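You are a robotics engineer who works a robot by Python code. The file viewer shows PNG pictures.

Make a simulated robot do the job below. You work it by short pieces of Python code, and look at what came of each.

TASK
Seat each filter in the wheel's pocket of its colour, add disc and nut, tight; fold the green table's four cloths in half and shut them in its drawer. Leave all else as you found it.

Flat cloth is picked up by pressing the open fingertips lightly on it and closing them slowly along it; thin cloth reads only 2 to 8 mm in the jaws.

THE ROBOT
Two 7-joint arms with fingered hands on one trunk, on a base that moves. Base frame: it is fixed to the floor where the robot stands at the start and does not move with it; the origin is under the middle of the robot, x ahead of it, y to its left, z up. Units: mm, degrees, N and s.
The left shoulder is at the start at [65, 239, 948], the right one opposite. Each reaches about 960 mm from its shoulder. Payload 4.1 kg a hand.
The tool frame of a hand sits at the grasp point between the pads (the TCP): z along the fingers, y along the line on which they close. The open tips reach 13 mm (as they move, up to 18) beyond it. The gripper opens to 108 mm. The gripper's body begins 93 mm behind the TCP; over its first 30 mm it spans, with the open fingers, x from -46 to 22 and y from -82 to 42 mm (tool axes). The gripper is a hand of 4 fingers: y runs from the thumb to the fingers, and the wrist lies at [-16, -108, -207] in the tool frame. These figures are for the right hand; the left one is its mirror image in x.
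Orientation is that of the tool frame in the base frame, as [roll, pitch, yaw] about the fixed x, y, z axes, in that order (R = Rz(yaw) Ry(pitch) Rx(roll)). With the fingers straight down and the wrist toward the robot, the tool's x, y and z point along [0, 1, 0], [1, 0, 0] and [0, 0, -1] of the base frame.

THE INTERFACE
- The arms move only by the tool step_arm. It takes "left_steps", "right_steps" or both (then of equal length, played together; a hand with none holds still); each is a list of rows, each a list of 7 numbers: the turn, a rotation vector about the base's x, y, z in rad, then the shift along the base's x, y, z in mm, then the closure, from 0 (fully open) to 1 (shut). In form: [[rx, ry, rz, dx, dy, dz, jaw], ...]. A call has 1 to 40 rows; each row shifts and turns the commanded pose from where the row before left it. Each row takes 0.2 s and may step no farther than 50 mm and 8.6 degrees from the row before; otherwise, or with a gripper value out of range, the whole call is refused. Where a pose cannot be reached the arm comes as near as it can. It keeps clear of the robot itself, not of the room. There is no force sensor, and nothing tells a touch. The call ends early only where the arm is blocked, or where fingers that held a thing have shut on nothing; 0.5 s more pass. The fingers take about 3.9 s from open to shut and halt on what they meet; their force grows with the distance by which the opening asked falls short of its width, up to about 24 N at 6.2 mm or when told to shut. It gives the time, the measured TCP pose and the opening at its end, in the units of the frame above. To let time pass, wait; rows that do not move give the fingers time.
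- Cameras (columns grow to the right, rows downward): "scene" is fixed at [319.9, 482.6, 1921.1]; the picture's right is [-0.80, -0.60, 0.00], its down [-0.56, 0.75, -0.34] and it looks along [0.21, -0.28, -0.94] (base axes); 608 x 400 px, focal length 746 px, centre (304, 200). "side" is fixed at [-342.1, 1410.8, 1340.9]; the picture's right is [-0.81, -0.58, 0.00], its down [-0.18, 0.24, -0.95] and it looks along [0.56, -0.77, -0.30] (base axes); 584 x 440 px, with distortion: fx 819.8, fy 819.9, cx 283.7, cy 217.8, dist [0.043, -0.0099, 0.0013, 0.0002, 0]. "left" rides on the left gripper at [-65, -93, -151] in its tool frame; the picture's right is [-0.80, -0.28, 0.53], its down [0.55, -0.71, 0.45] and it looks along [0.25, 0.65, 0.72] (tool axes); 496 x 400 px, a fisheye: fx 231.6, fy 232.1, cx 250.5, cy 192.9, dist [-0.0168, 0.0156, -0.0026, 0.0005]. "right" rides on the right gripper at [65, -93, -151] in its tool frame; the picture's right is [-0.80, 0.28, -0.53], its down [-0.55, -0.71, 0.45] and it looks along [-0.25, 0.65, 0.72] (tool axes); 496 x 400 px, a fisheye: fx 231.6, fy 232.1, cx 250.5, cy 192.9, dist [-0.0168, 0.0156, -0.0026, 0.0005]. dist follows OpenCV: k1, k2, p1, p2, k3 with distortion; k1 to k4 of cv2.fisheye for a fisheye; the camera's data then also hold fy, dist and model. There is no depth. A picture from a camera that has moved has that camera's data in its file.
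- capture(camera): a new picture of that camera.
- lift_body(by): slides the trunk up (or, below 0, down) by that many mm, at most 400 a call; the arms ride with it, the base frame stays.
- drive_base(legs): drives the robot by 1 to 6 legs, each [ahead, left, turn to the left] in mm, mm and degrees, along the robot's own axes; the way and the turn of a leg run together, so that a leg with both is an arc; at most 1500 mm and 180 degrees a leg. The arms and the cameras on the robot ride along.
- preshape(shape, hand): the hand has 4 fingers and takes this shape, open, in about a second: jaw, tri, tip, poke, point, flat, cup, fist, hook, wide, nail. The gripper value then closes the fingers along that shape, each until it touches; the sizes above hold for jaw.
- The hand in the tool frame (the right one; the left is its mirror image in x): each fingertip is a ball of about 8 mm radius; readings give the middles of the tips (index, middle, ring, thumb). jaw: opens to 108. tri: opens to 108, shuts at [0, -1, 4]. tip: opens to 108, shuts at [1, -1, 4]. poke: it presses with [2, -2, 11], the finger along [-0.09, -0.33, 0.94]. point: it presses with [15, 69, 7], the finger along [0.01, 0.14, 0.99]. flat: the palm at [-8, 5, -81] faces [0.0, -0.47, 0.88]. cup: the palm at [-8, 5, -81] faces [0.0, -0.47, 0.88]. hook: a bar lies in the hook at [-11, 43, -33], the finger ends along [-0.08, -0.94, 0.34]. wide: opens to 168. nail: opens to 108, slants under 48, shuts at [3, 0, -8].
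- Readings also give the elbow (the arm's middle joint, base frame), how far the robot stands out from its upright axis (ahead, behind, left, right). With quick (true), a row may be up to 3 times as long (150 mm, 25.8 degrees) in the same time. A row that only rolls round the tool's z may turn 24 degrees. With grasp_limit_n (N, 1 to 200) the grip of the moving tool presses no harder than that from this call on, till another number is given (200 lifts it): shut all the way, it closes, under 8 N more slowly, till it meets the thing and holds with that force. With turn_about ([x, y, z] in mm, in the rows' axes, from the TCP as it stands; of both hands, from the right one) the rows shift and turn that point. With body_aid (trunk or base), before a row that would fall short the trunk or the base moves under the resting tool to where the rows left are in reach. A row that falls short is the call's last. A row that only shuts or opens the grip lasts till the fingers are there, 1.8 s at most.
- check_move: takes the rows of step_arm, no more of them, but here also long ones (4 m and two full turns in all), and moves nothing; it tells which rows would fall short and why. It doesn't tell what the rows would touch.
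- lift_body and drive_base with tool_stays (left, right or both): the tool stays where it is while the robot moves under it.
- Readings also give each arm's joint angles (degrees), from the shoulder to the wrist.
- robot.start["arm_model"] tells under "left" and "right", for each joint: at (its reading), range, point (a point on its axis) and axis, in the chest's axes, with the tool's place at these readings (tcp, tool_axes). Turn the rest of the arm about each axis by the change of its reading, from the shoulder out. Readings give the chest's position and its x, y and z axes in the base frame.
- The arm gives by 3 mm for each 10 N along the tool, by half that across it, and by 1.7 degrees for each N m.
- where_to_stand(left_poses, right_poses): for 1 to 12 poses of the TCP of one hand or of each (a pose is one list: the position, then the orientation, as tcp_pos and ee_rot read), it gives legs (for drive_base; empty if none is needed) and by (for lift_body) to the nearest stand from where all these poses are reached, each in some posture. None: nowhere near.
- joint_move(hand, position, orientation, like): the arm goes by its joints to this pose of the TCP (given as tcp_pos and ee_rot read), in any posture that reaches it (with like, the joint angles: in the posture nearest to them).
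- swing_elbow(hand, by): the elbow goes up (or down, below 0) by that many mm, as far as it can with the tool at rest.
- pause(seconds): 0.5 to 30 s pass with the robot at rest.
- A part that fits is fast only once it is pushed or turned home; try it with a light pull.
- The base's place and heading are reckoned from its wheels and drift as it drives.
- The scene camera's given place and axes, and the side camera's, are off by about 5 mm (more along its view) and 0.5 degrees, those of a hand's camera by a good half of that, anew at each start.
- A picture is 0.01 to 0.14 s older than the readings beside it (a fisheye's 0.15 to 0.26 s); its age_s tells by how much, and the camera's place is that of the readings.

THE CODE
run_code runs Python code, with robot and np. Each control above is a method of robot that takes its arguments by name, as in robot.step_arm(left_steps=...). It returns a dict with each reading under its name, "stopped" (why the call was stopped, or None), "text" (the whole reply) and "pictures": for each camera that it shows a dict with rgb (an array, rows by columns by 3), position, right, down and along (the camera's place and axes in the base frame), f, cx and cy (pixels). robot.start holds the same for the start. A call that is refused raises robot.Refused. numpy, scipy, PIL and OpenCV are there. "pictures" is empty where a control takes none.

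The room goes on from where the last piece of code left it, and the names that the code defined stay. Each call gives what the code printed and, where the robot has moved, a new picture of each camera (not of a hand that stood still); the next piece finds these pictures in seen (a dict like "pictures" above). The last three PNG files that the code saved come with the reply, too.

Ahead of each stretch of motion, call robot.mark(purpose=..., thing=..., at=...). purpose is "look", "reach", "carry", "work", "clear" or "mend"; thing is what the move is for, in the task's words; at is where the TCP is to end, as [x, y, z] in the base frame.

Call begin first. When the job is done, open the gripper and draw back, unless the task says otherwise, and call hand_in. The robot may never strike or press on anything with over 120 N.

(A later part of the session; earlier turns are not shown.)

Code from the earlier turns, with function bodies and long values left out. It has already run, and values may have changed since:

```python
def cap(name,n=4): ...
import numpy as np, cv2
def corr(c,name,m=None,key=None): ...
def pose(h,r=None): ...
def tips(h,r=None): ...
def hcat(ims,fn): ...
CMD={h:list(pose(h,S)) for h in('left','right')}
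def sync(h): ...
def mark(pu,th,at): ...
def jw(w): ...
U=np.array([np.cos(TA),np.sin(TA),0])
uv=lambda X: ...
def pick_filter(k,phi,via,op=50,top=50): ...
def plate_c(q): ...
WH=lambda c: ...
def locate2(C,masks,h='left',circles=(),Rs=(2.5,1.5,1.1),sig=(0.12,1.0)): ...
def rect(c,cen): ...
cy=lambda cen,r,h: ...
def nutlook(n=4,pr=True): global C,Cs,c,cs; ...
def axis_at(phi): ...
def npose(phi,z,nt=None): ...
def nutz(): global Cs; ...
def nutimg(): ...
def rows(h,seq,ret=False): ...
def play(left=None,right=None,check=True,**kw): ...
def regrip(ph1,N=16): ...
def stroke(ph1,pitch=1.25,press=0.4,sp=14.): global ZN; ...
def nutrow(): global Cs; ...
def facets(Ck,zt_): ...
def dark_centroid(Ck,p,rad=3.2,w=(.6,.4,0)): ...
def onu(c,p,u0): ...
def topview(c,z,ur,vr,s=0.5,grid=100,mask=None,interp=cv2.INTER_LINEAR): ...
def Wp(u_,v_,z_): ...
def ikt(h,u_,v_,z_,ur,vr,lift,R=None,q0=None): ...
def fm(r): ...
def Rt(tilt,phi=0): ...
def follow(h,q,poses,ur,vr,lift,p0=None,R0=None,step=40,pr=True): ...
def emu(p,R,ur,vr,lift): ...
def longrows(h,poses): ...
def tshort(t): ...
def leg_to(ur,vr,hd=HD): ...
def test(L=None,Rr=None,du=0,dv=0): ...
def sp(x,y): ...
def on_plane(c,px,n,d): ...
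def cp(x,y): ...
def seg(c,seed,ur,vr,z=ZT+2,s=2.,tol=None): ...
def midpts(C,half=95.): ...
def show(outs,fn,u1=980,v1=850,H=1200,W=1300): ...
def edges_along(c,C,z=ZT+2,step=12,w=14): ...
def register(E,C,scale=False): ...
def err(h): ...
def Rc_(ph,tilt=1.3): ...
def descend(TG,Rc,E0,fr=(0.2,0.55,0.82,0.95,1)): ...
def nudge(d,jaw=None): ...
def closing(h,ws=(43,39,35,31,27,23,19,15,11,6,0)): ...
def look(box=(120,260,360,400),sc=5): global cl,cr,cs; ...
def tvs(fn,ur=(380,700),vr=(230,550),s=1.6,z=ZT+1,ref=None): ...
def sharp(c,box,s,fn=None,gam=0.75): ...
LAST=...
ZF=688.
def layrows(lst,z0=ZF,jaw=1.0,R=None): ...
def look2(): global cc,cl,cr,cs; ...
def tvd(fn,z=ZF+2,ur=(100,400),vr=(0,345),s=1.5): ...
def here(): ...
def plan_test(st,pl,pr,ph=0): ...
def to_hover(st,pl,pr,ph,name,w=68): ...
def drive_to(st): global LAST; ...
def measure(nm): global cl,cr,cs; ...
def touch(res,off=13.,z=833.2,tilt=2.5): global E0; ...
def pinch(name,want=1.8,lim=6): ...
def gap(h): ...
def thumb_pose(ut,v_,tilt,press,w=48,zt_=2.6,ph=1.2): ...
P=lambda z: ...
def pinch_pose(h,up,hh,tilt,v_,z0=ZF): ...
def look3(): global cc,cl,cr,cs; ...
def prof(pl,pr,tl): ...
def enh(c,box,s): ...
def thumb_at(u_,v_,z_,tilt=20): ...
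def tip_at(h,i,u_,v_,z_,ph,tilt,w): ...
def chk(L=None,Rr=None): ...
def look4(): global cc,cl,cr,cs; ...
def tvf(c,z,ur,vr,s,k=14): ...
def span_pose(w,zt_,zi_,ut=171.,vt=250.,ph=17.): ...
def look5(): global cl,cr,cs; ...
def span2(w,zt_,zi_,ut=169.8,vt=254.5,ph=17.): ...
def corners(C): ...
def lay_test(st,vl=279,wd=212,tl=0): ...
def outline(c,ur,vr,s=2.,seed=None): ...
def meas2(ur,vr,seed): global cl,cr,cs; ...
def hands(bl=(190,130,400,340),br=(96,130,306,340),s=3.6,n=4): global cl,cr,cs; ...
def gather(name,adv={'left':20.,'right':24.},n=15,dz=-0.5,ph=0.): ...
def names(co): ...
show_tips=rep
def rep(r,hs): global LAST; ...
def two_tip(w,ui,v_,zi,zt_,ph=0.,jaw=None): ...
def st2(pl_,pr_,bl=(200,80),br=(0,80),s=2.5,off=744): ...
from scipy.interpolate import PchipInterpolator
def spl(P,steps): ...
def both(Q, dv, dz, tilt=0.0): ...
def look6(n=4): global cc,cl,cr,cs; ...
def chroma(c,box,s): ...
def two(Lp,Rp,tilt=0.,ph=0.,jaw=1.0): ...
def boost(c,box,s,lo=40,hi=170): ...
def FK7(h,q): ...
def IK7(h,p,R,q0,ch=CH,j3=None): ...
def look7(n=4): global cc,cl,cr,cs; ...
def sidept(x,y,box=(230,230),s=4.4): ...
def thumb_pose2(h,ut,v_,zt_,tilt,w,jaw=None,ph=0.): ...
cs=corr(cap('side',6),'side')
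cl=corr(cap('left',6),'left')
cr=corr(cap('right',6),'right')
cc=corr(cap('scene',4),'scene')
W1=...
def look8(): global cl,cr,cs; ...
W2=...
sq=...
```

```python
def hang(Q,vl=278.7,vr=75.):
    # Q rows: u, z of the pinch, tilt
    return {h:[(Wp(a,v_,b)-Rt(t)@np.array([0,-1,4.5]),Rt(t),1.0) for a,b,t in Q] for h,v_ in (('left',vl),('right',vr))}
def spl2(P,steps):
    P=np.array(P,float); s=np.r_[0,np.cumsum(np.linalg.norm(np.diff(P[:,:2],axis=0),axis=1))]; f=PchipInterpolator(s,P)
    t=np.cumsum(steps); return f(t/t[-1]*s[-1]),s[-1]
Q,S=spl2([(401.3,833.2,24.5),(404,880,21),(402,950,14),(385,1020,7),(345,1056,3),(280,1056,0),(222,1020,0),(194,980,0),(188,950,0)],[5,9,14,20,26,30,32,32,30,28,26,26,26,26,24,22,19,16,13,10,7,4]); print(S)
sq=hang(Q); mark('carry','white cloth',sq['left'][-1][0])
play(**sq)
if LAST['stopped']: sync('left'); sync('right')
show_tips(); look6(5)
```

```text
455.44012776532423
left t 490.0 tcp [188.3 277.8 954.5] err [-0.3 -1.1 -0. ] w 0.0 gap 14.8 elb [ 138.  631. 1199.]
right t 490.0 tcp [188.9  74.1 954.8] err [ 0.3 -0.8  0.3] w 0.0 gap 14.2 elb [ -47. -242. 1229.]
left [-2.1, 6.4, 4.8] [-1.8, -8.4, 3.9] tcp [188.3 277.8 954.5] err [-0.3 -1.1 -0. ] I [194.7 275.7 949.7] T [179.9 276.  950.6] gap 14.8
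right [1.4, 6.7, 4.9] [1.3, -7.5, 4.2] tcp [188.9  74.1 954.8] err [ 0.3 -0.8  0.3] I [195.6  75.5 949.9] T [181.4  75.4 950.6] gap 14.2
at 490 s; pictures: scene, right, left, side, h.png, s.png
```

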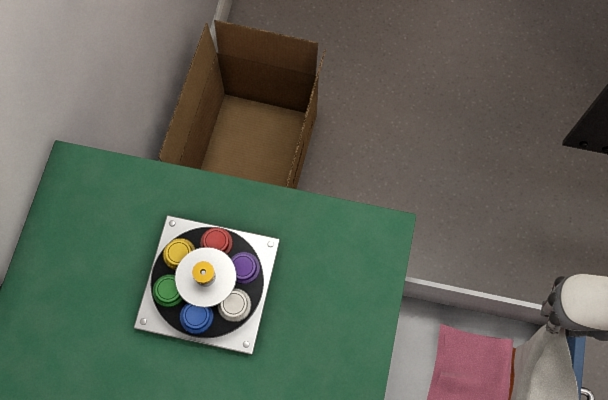

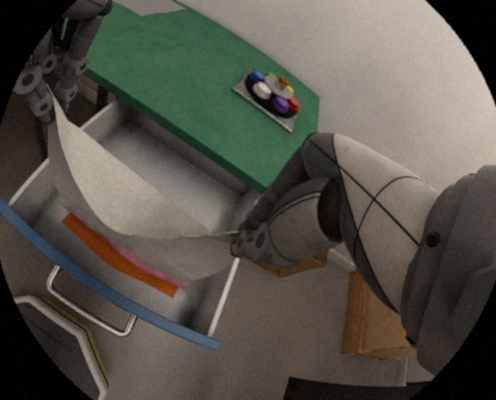

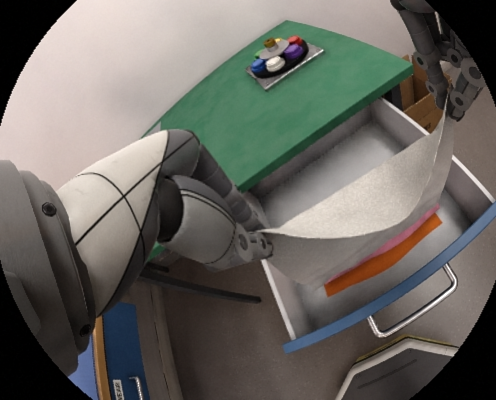

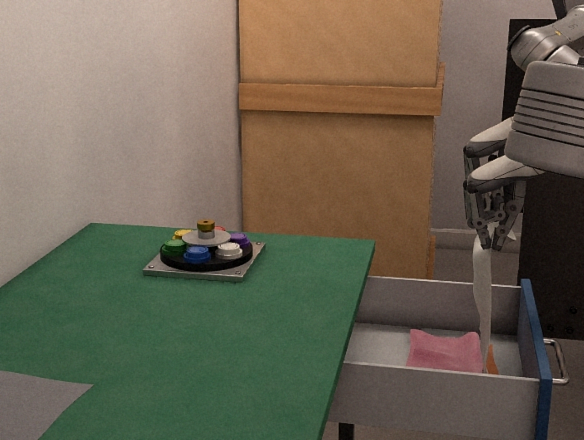

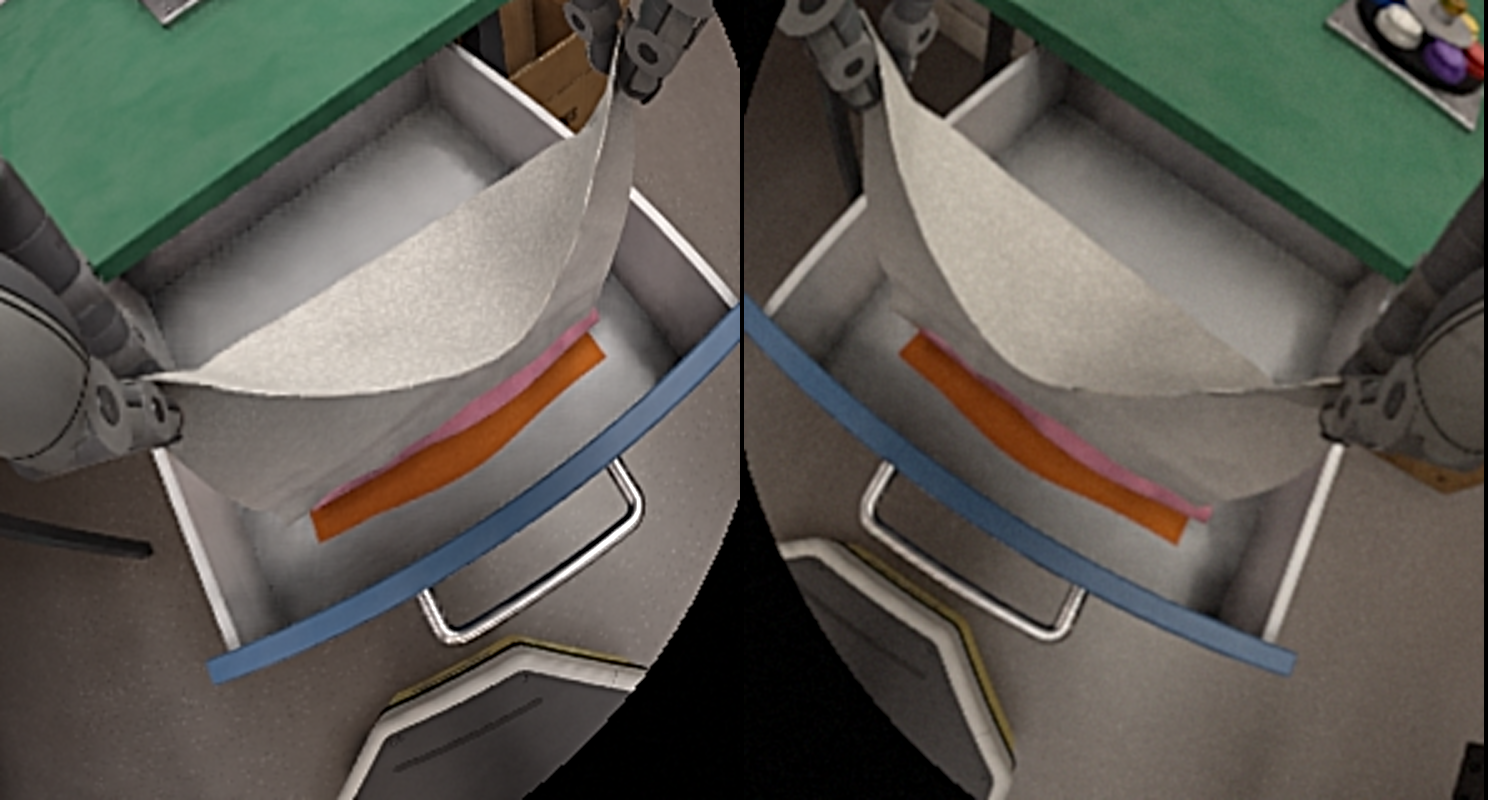

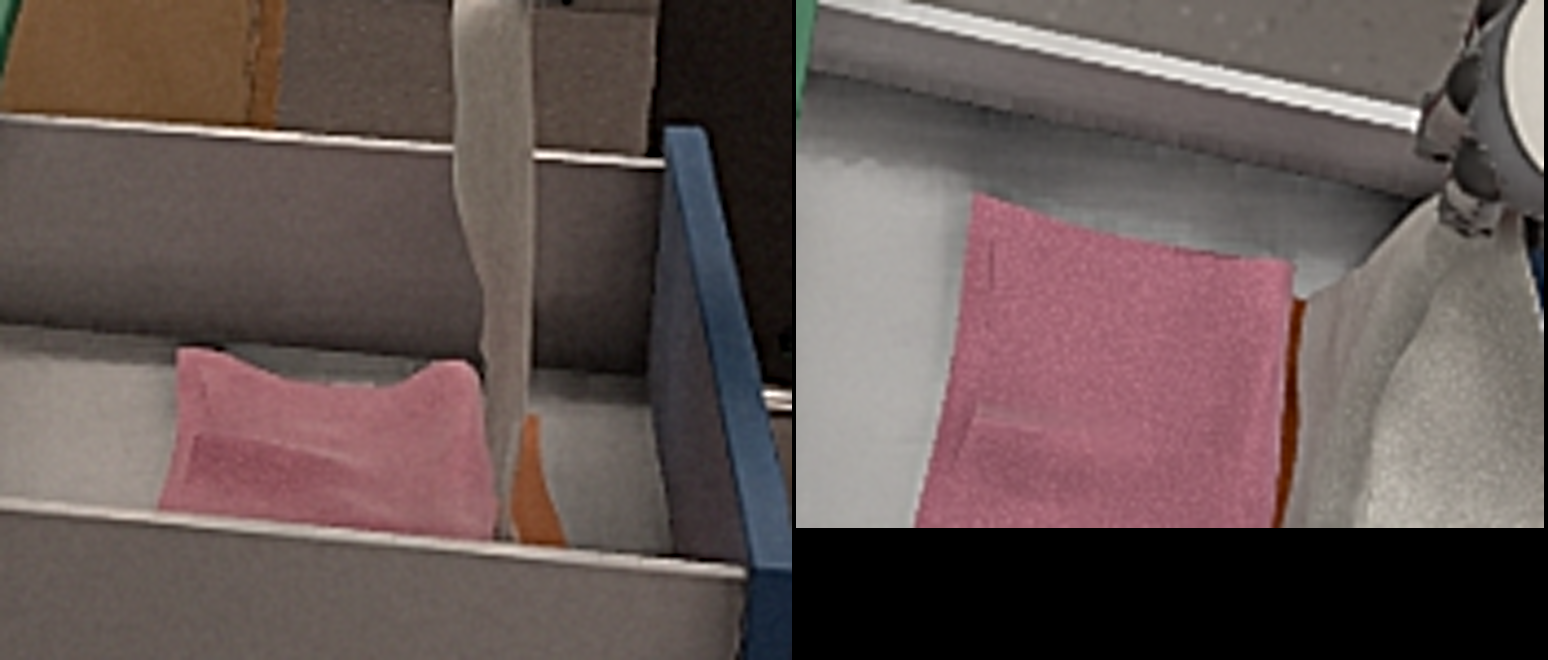

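```python
for nm_,a,b in (('bot L',(287,525),(893,313)),('bot R',(597,312),(1208,507))): print(nm_,st2(a,b))
hcat([boost(cl,(290,180,460,310),4.5),boost(cr,(40,180,210,310),4.5,30,150)],'a.png')
```

```text
bot L (array([180.4, 306.5, 722.8]), np.float64(0.7))
bot R (array([184.9,  56. , 732.4]), np.float64(1.6))
at 490 s; pictures: a.png
```

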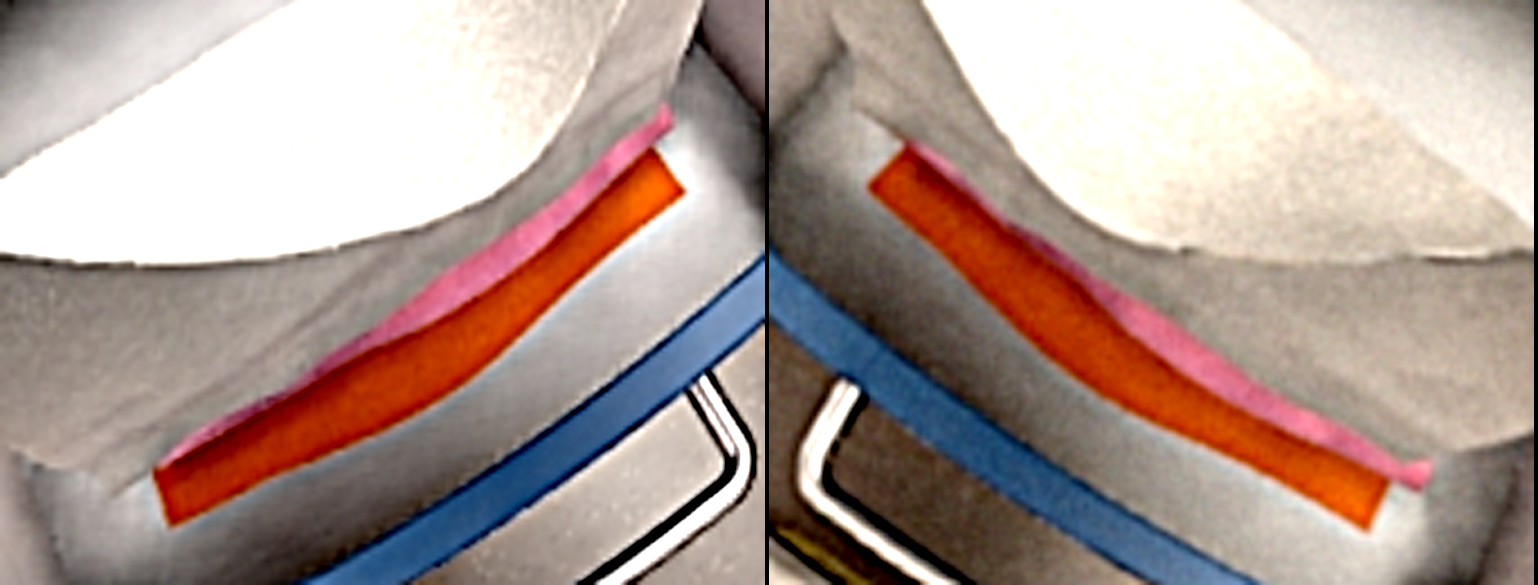

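```python
P=[(184,255),(179,246),(176.5,238),(177,232),(181,228),(188,223.5),(198,216.5),(209,207.5),(221,196.5),(234,184),(247,171),(260,158),(272,145),(282,132),(287,119),(285,107),(277,96),(265,86),(251,75),(238,64),(227,55),(219,48)]
sq=hang([(a,ZF+b,0) for a,b in P],vl=278.2,vr=74.5); mark('work','white cloth',sq['left'][-1][0])
play(**sq)
if LAST['stopped']: sync('left'); sync('right')
look6(5)
```

```text
left t 495.4 tcp [218.9 277.8 740.6] err [-0.8 -0.8  0.1] w 0.0 gap 14.8 elb [ 146.  620. 1046.]
right t 495.4 tcp [219.7  73.8 740.6] err [ 0.1 -0.8  0.1] w 0.0 gap 14.2 elb [  22. -220. 1114.]
at 495 s; pictures: scene, right, left, side, h.png, s.png
```

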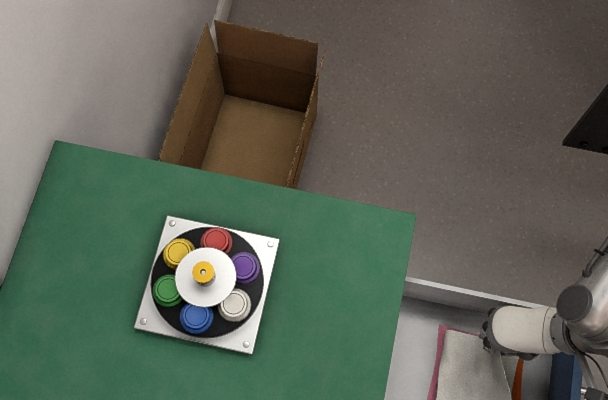

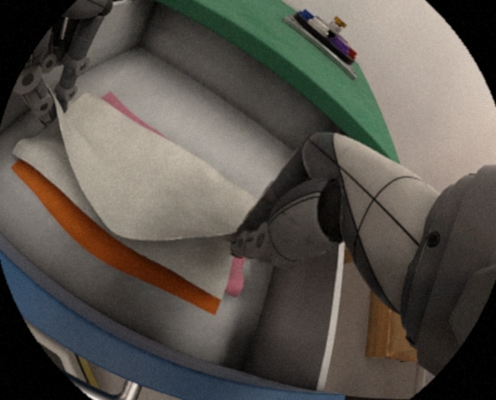

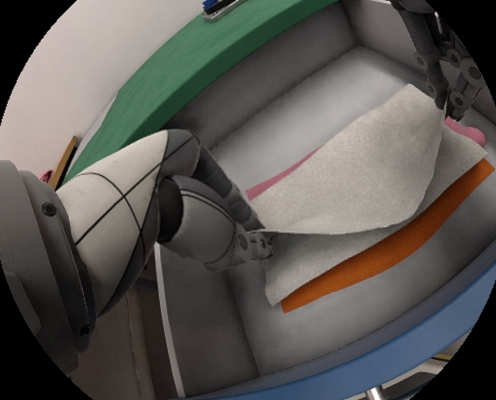

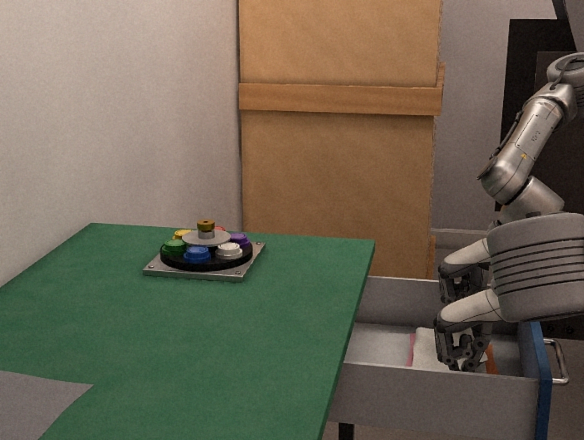

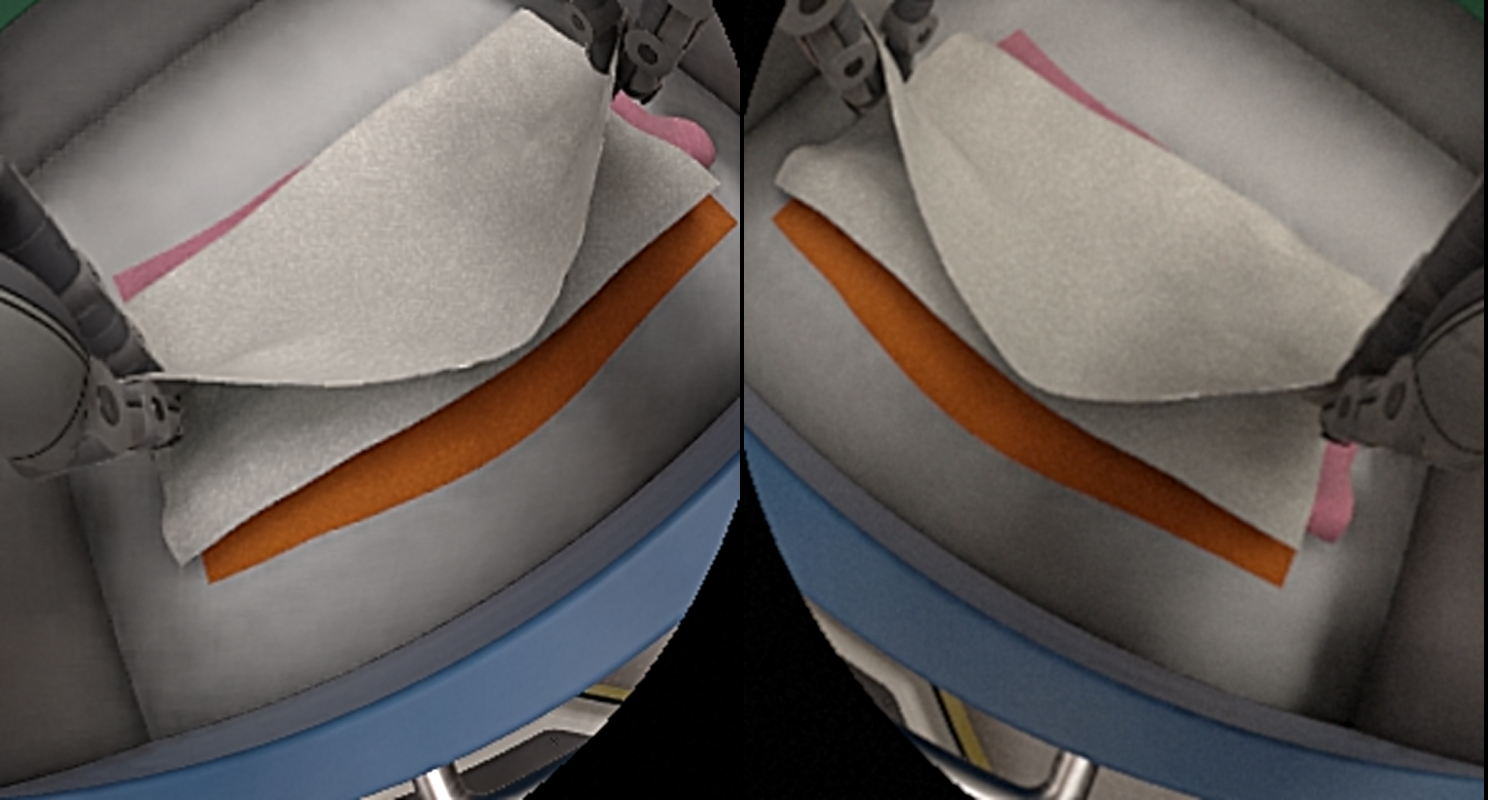

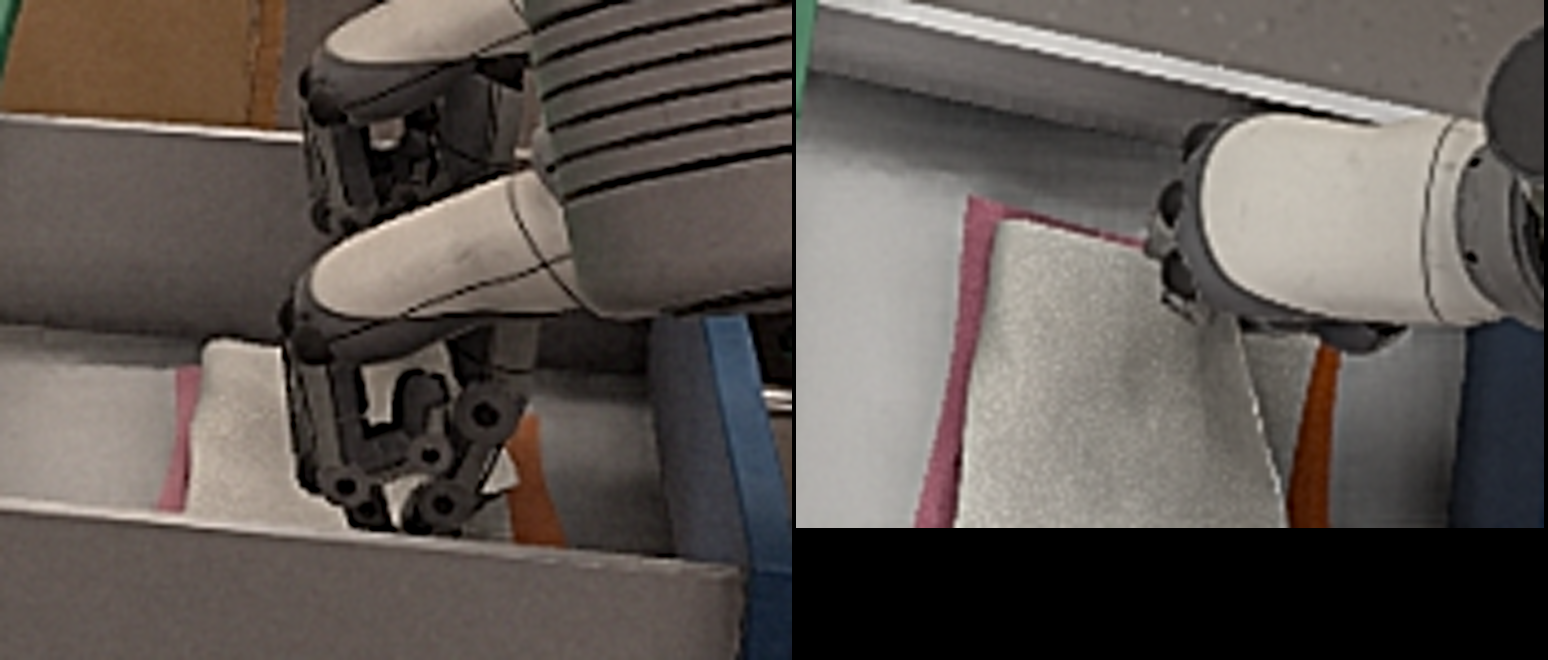

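```python
import inspect
look6()
```

```text
at 495 s; pictures: h.png, s.png
```

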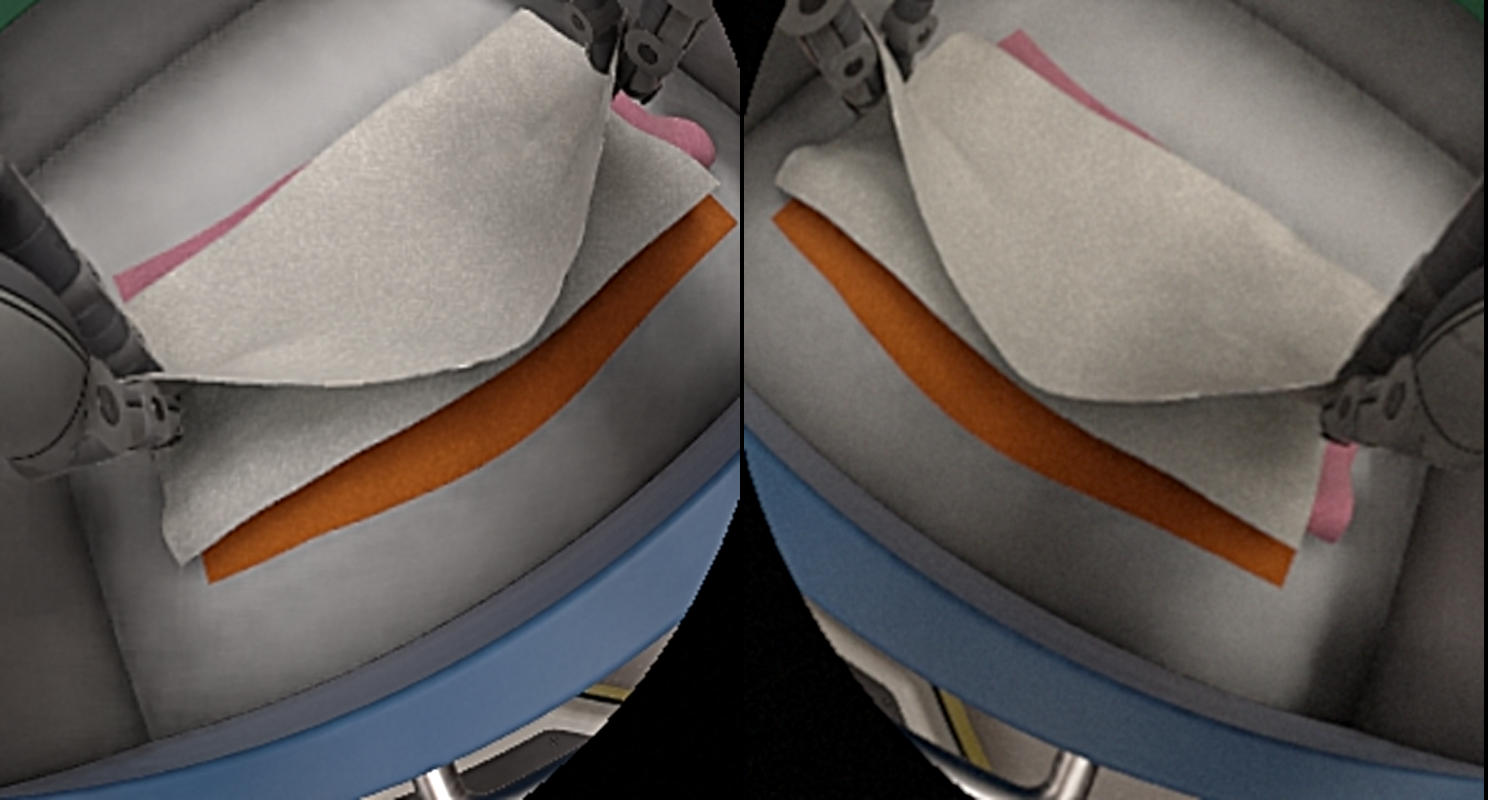

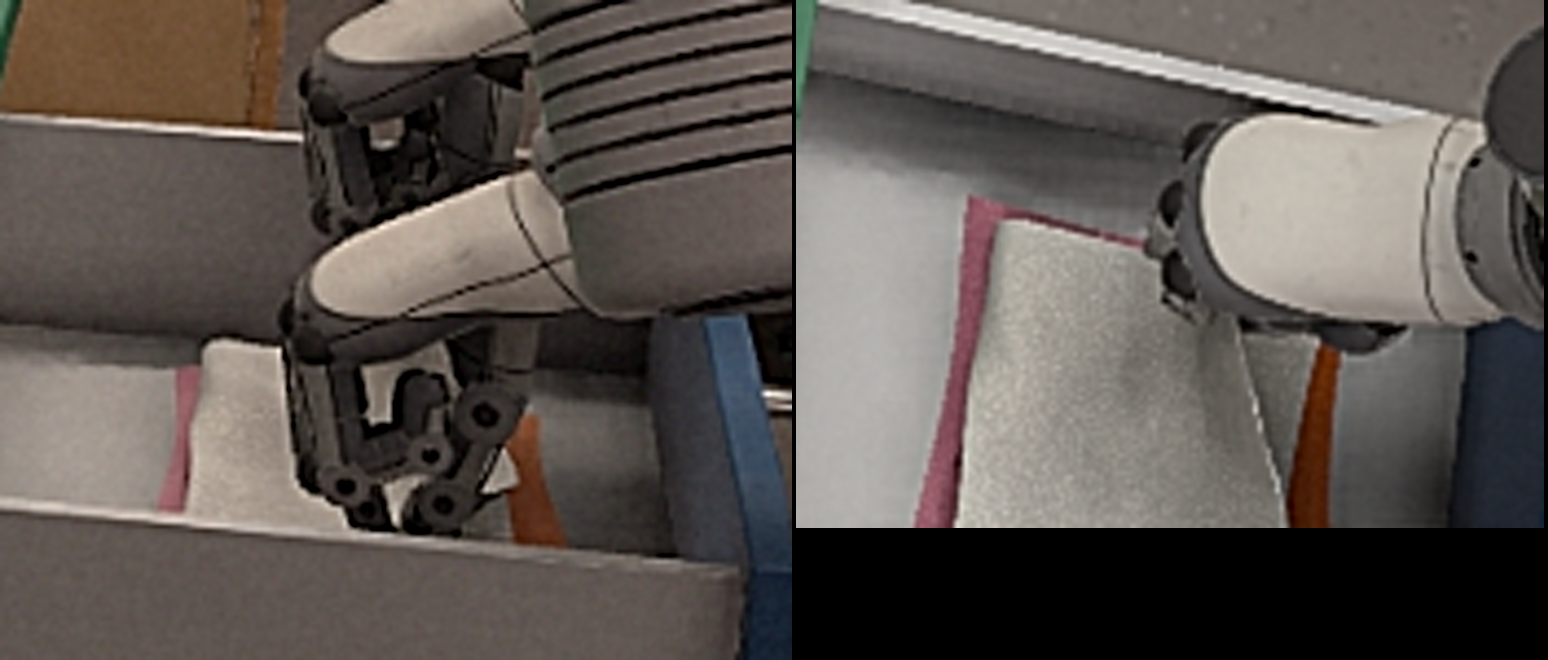

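```python
print('botL',st2((183,567),(777,183)))
print('botR',st2((720,185),(1300,548)))
print('tabL',st2((120,378),(866,28)))
print('foldR',st2((524,10),(1385,305)))
print('orL',st2((210,583),(772,219)),'orR',st2((735,222),(1283,586)))
for h in ('left','right'):
    print(h,uv(pose(h)[0]).round(1),uv(tips(h)[0]).round(1),uv(tips(h)[3]).round(1),gap(h))
hcat([sharp(cl,(225,195,305,285),8,gam=0.8),sharp(cr,(191,195,271,285),8,gam=0.8)],'a.png')
hcat([sharp(cl,(400,60,480,150),8,gam=0.8),sharp(cr,(16,60,96,150),8,gam=0.8)],'b.png')
```

```text
botL (array([175.1, 304.8, 693.3]), np.float64(0.2))
botR (array([174.2,  59.6, 703. ]), np.float64(0.0))
tabL (array([210.7, 270. , 766.5]), np.float64(2.2))
foldR (array([274.5,  69.3, 723.8]), np.float64(1.7))
orL (array([166.2, 301.1, 683.4]), np.float64(0.8)) orR (array([162.7,  53.4, 685.5]), np.float64(0.6))
left [218.9 277.8 740.6] [225.3 275.7 735.8] [210.5 276.  736.7] 14.8
right [219.7  73.8 740.6] [226.5  75.2 735.7] [212.3  75.1 736.4] 14.2
at 495 s; pictures: a.png, b.png
```

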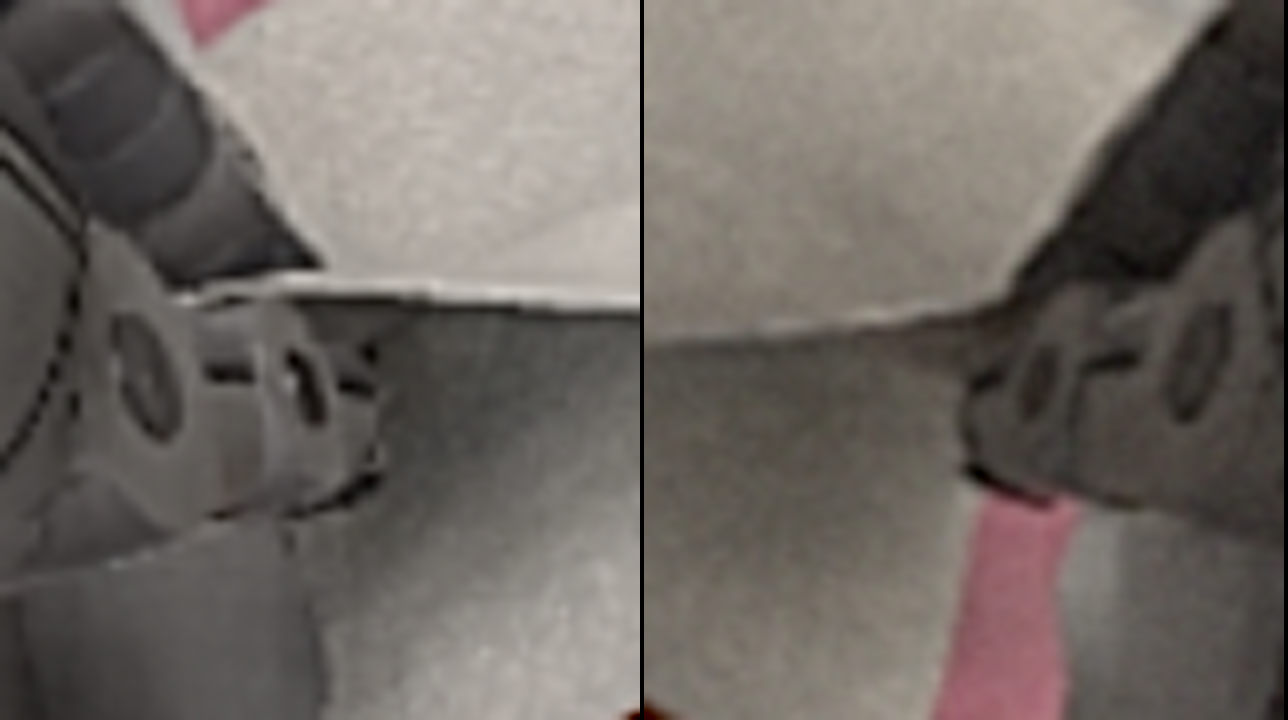

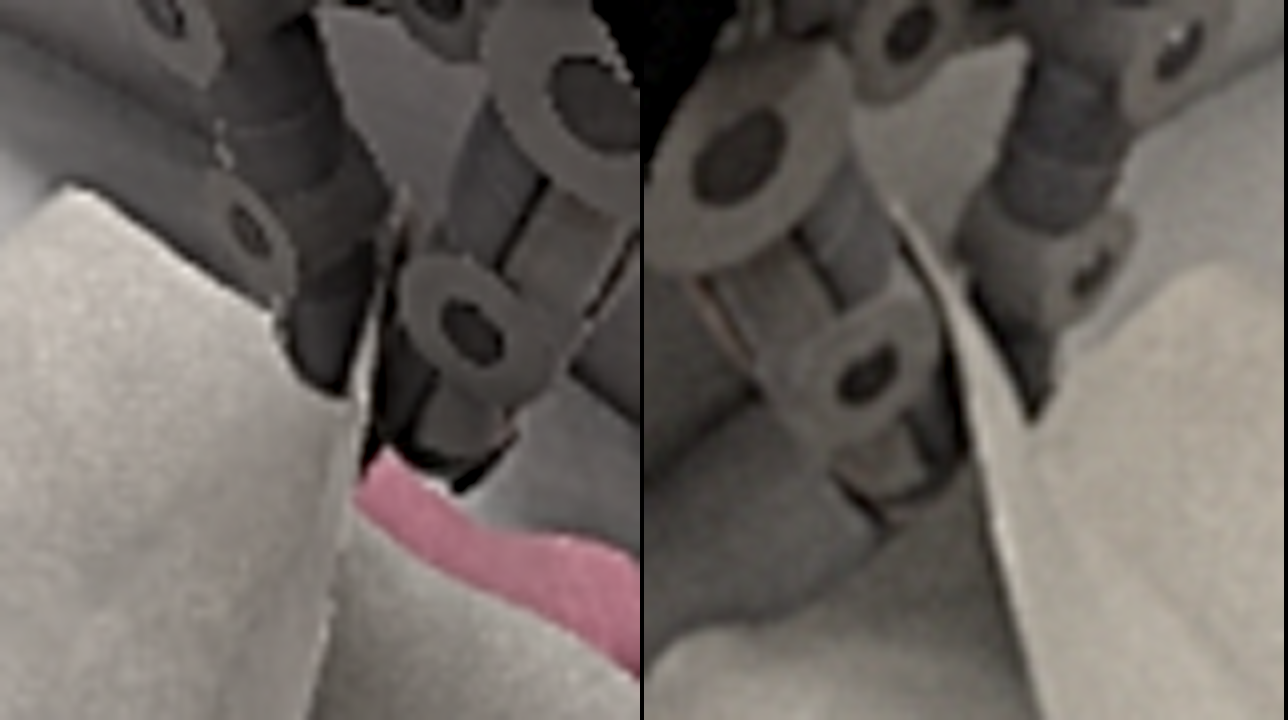

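```python
mark('work','white cloth: fold in half in the drawer',Wp(196,181,ZF+32))
sq={h:[] for h in ('left','right')}
for (a,b),dv in (((210,41),2.0),((202,34),4.0),((197,30),5.0)):
    s=hang([(a,ZF+b,0)],278.2+dv,74.5+dv)
    for h in sq: sq[h]+=s[h]
play(**sq)
show_tips()
look6()
```

```text
left t 496.5 tcp [197.2 283.  723.1] err [-0.7 -0.5  0.6] w 0.0 gap 14.8 elb [ 143.  623. 1028.]
right t 496.5 tcp [198.   79.  722.5] err [ 0.2 -0.5  0. ] w 0.0 gap 14.2 elb [  23. -219. 1099.]
left [-2.1, 6.4, 4.8] [-1.8, -8.4, 3.9] tcp [197.2 283.  723.1] err [-0.7 -0.5  0.6] I [203.6 280.9 718.3] T [188.8 281.2 719.2] gap 14.8
right [1.4, 6.7, 4.9] [1.3, -7.5, 4.2] tcp [198.   79.  722.5] err [ 0.2 -0.5  0. ] I [204.7  80.4 717.6] T [190.5  80.3 718.3] gap 14.2
at 497 s; pictures: scene, right, left, side, h.png, s.png
```

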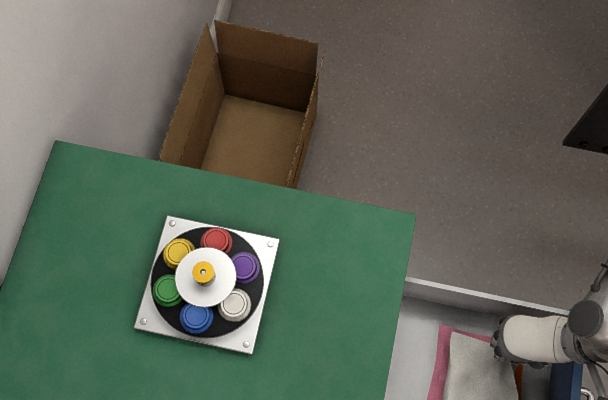

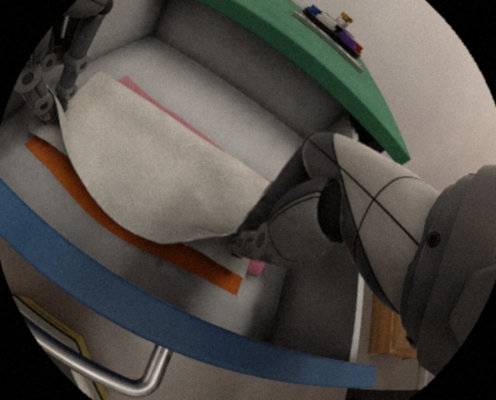

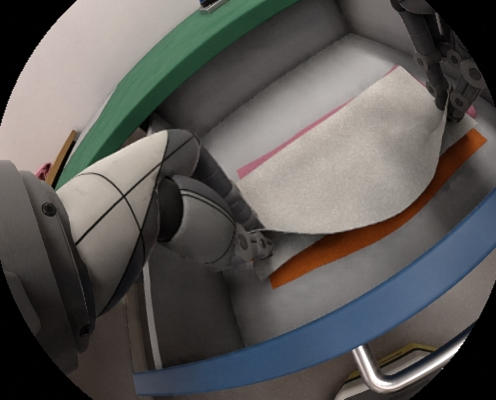

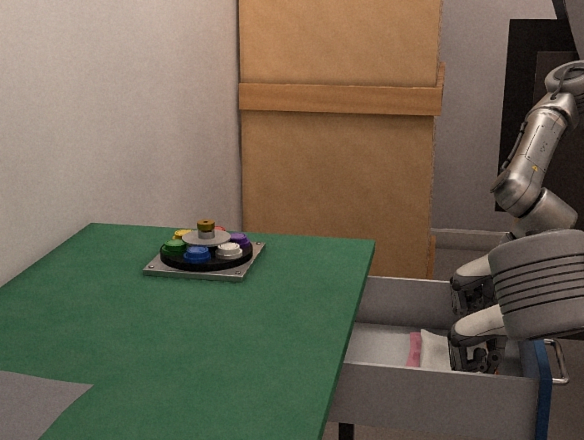

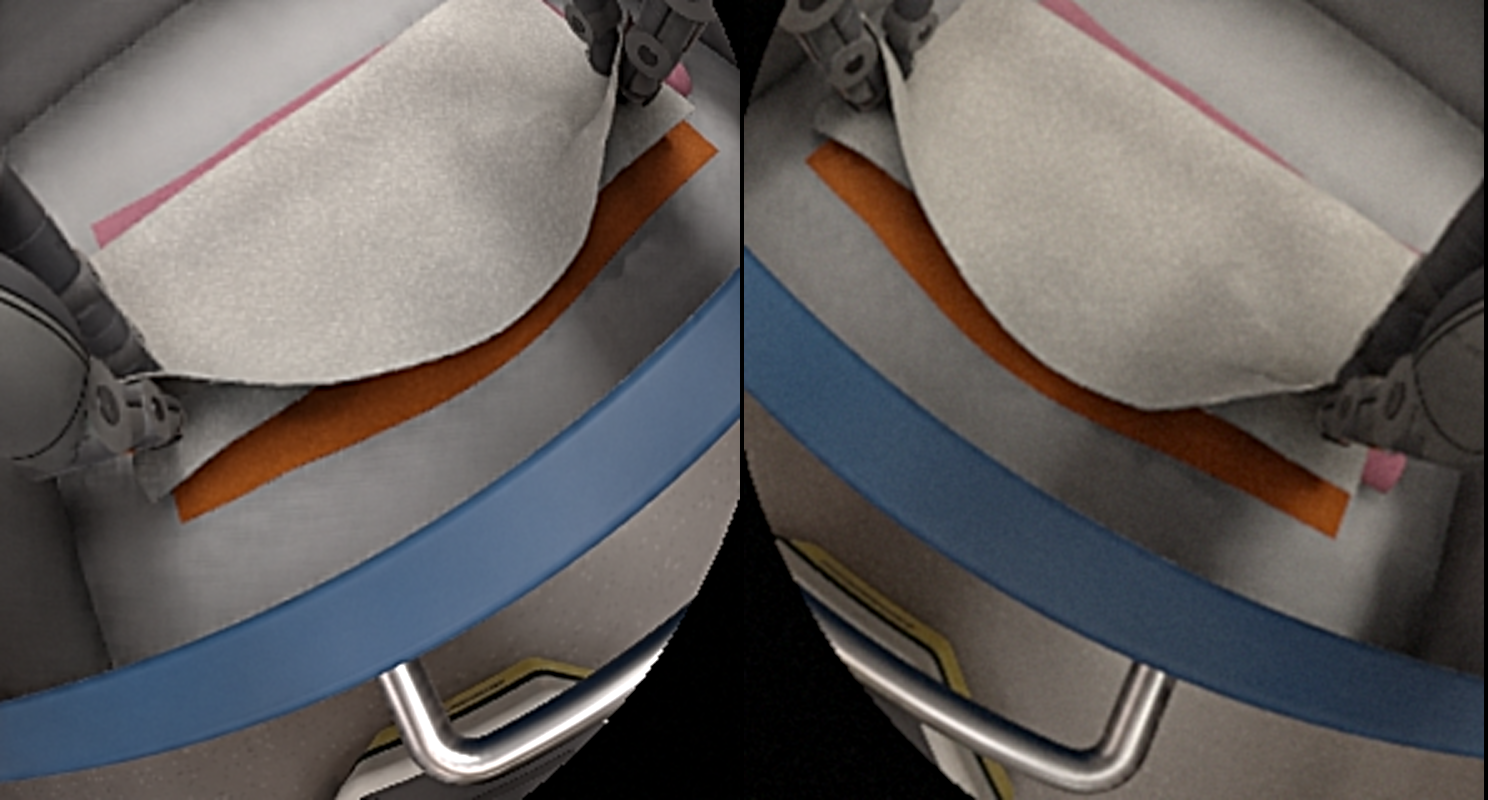

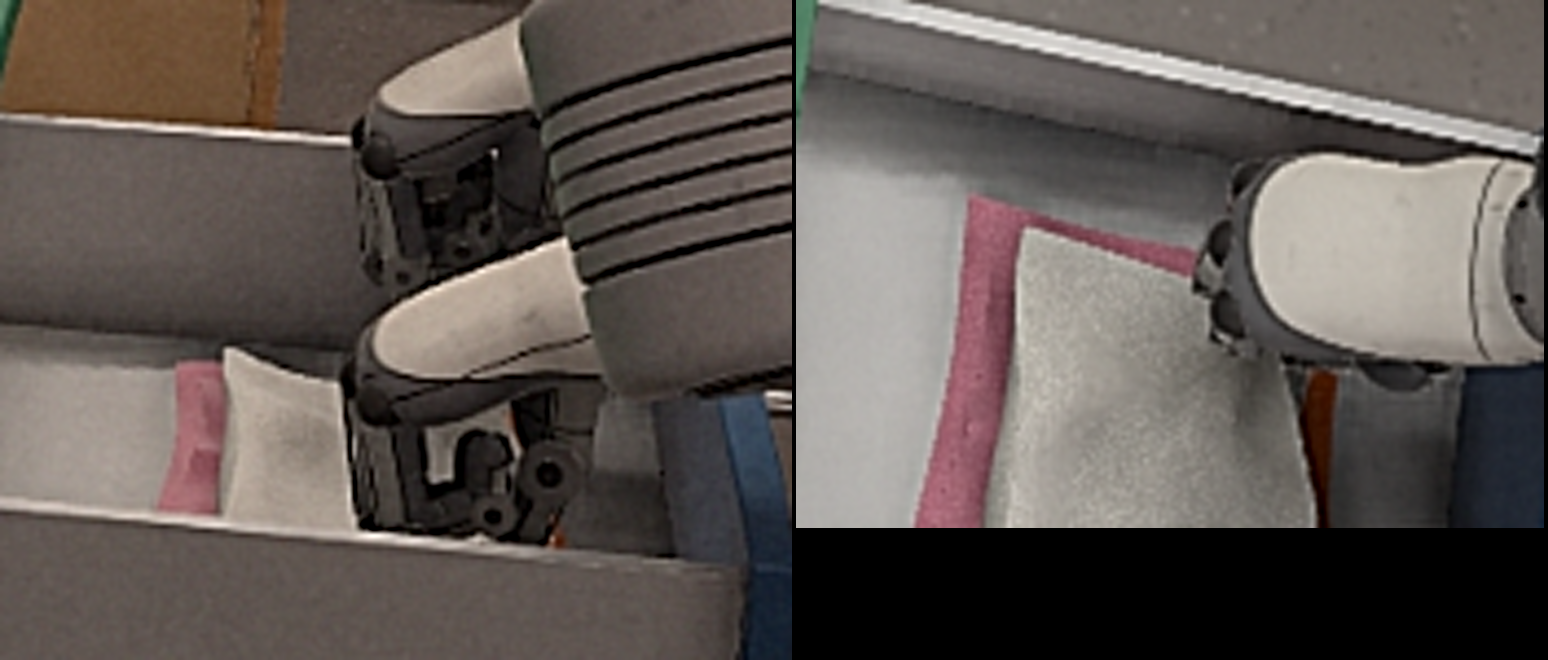

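```python
mark('clear','white cloth',Wp(196,181,ZF+75))
sq={}
for h,v_ in (('left',283.2),('right',79.5)):
    sq[h]=[(Wp(197.5,v_,723),Rt(0),jw(14)),(Wp(196,v_,724),Rt(0),jw(24)),(Wp(195,v_,725),Rt(0),jw(34)),(Wp(195,v_,726),Rt(0),jw(38)),(Wp(195,v_,727),Rt(0),jw(38)),(Wp(195,v_,730),Rt(0),jw(38))]
play(**sq)
show_tips()
look6()
```

```text
left t 499.0 tcp [194.4 282.9 730.1] err [-0.4 -0.5  0.1] w 38.3 gap 53.7 elb [ 143.  623. 1031.]
right t 499.0 tcp [194.8  78.9 730.1] err [ 0.  -0.7  0.1] w 38.7 gap 52.3 elb [  20. -221. 1103.]
left [0.0, 26.9, 4.0] [2.5, -26.7, 2.9] tcp [194.4 282.9 730.1] err [-0.4 -0.5  0.1] I [221.3 282.9 726.1] T [167.7 285.4 727.3] gap 53.7
right [0.3, 25.6, 3.6] [-2.7, -26.6, 2.3] tcp [194.8  78.9 730.1] err [ 0.  -0.7  0.1] I [220.4  79.2 726.5] T [168.2  76.2 727.7] gap 52.3
at 499 s; pictures: scene, right, left, side, h.png, s.png
```

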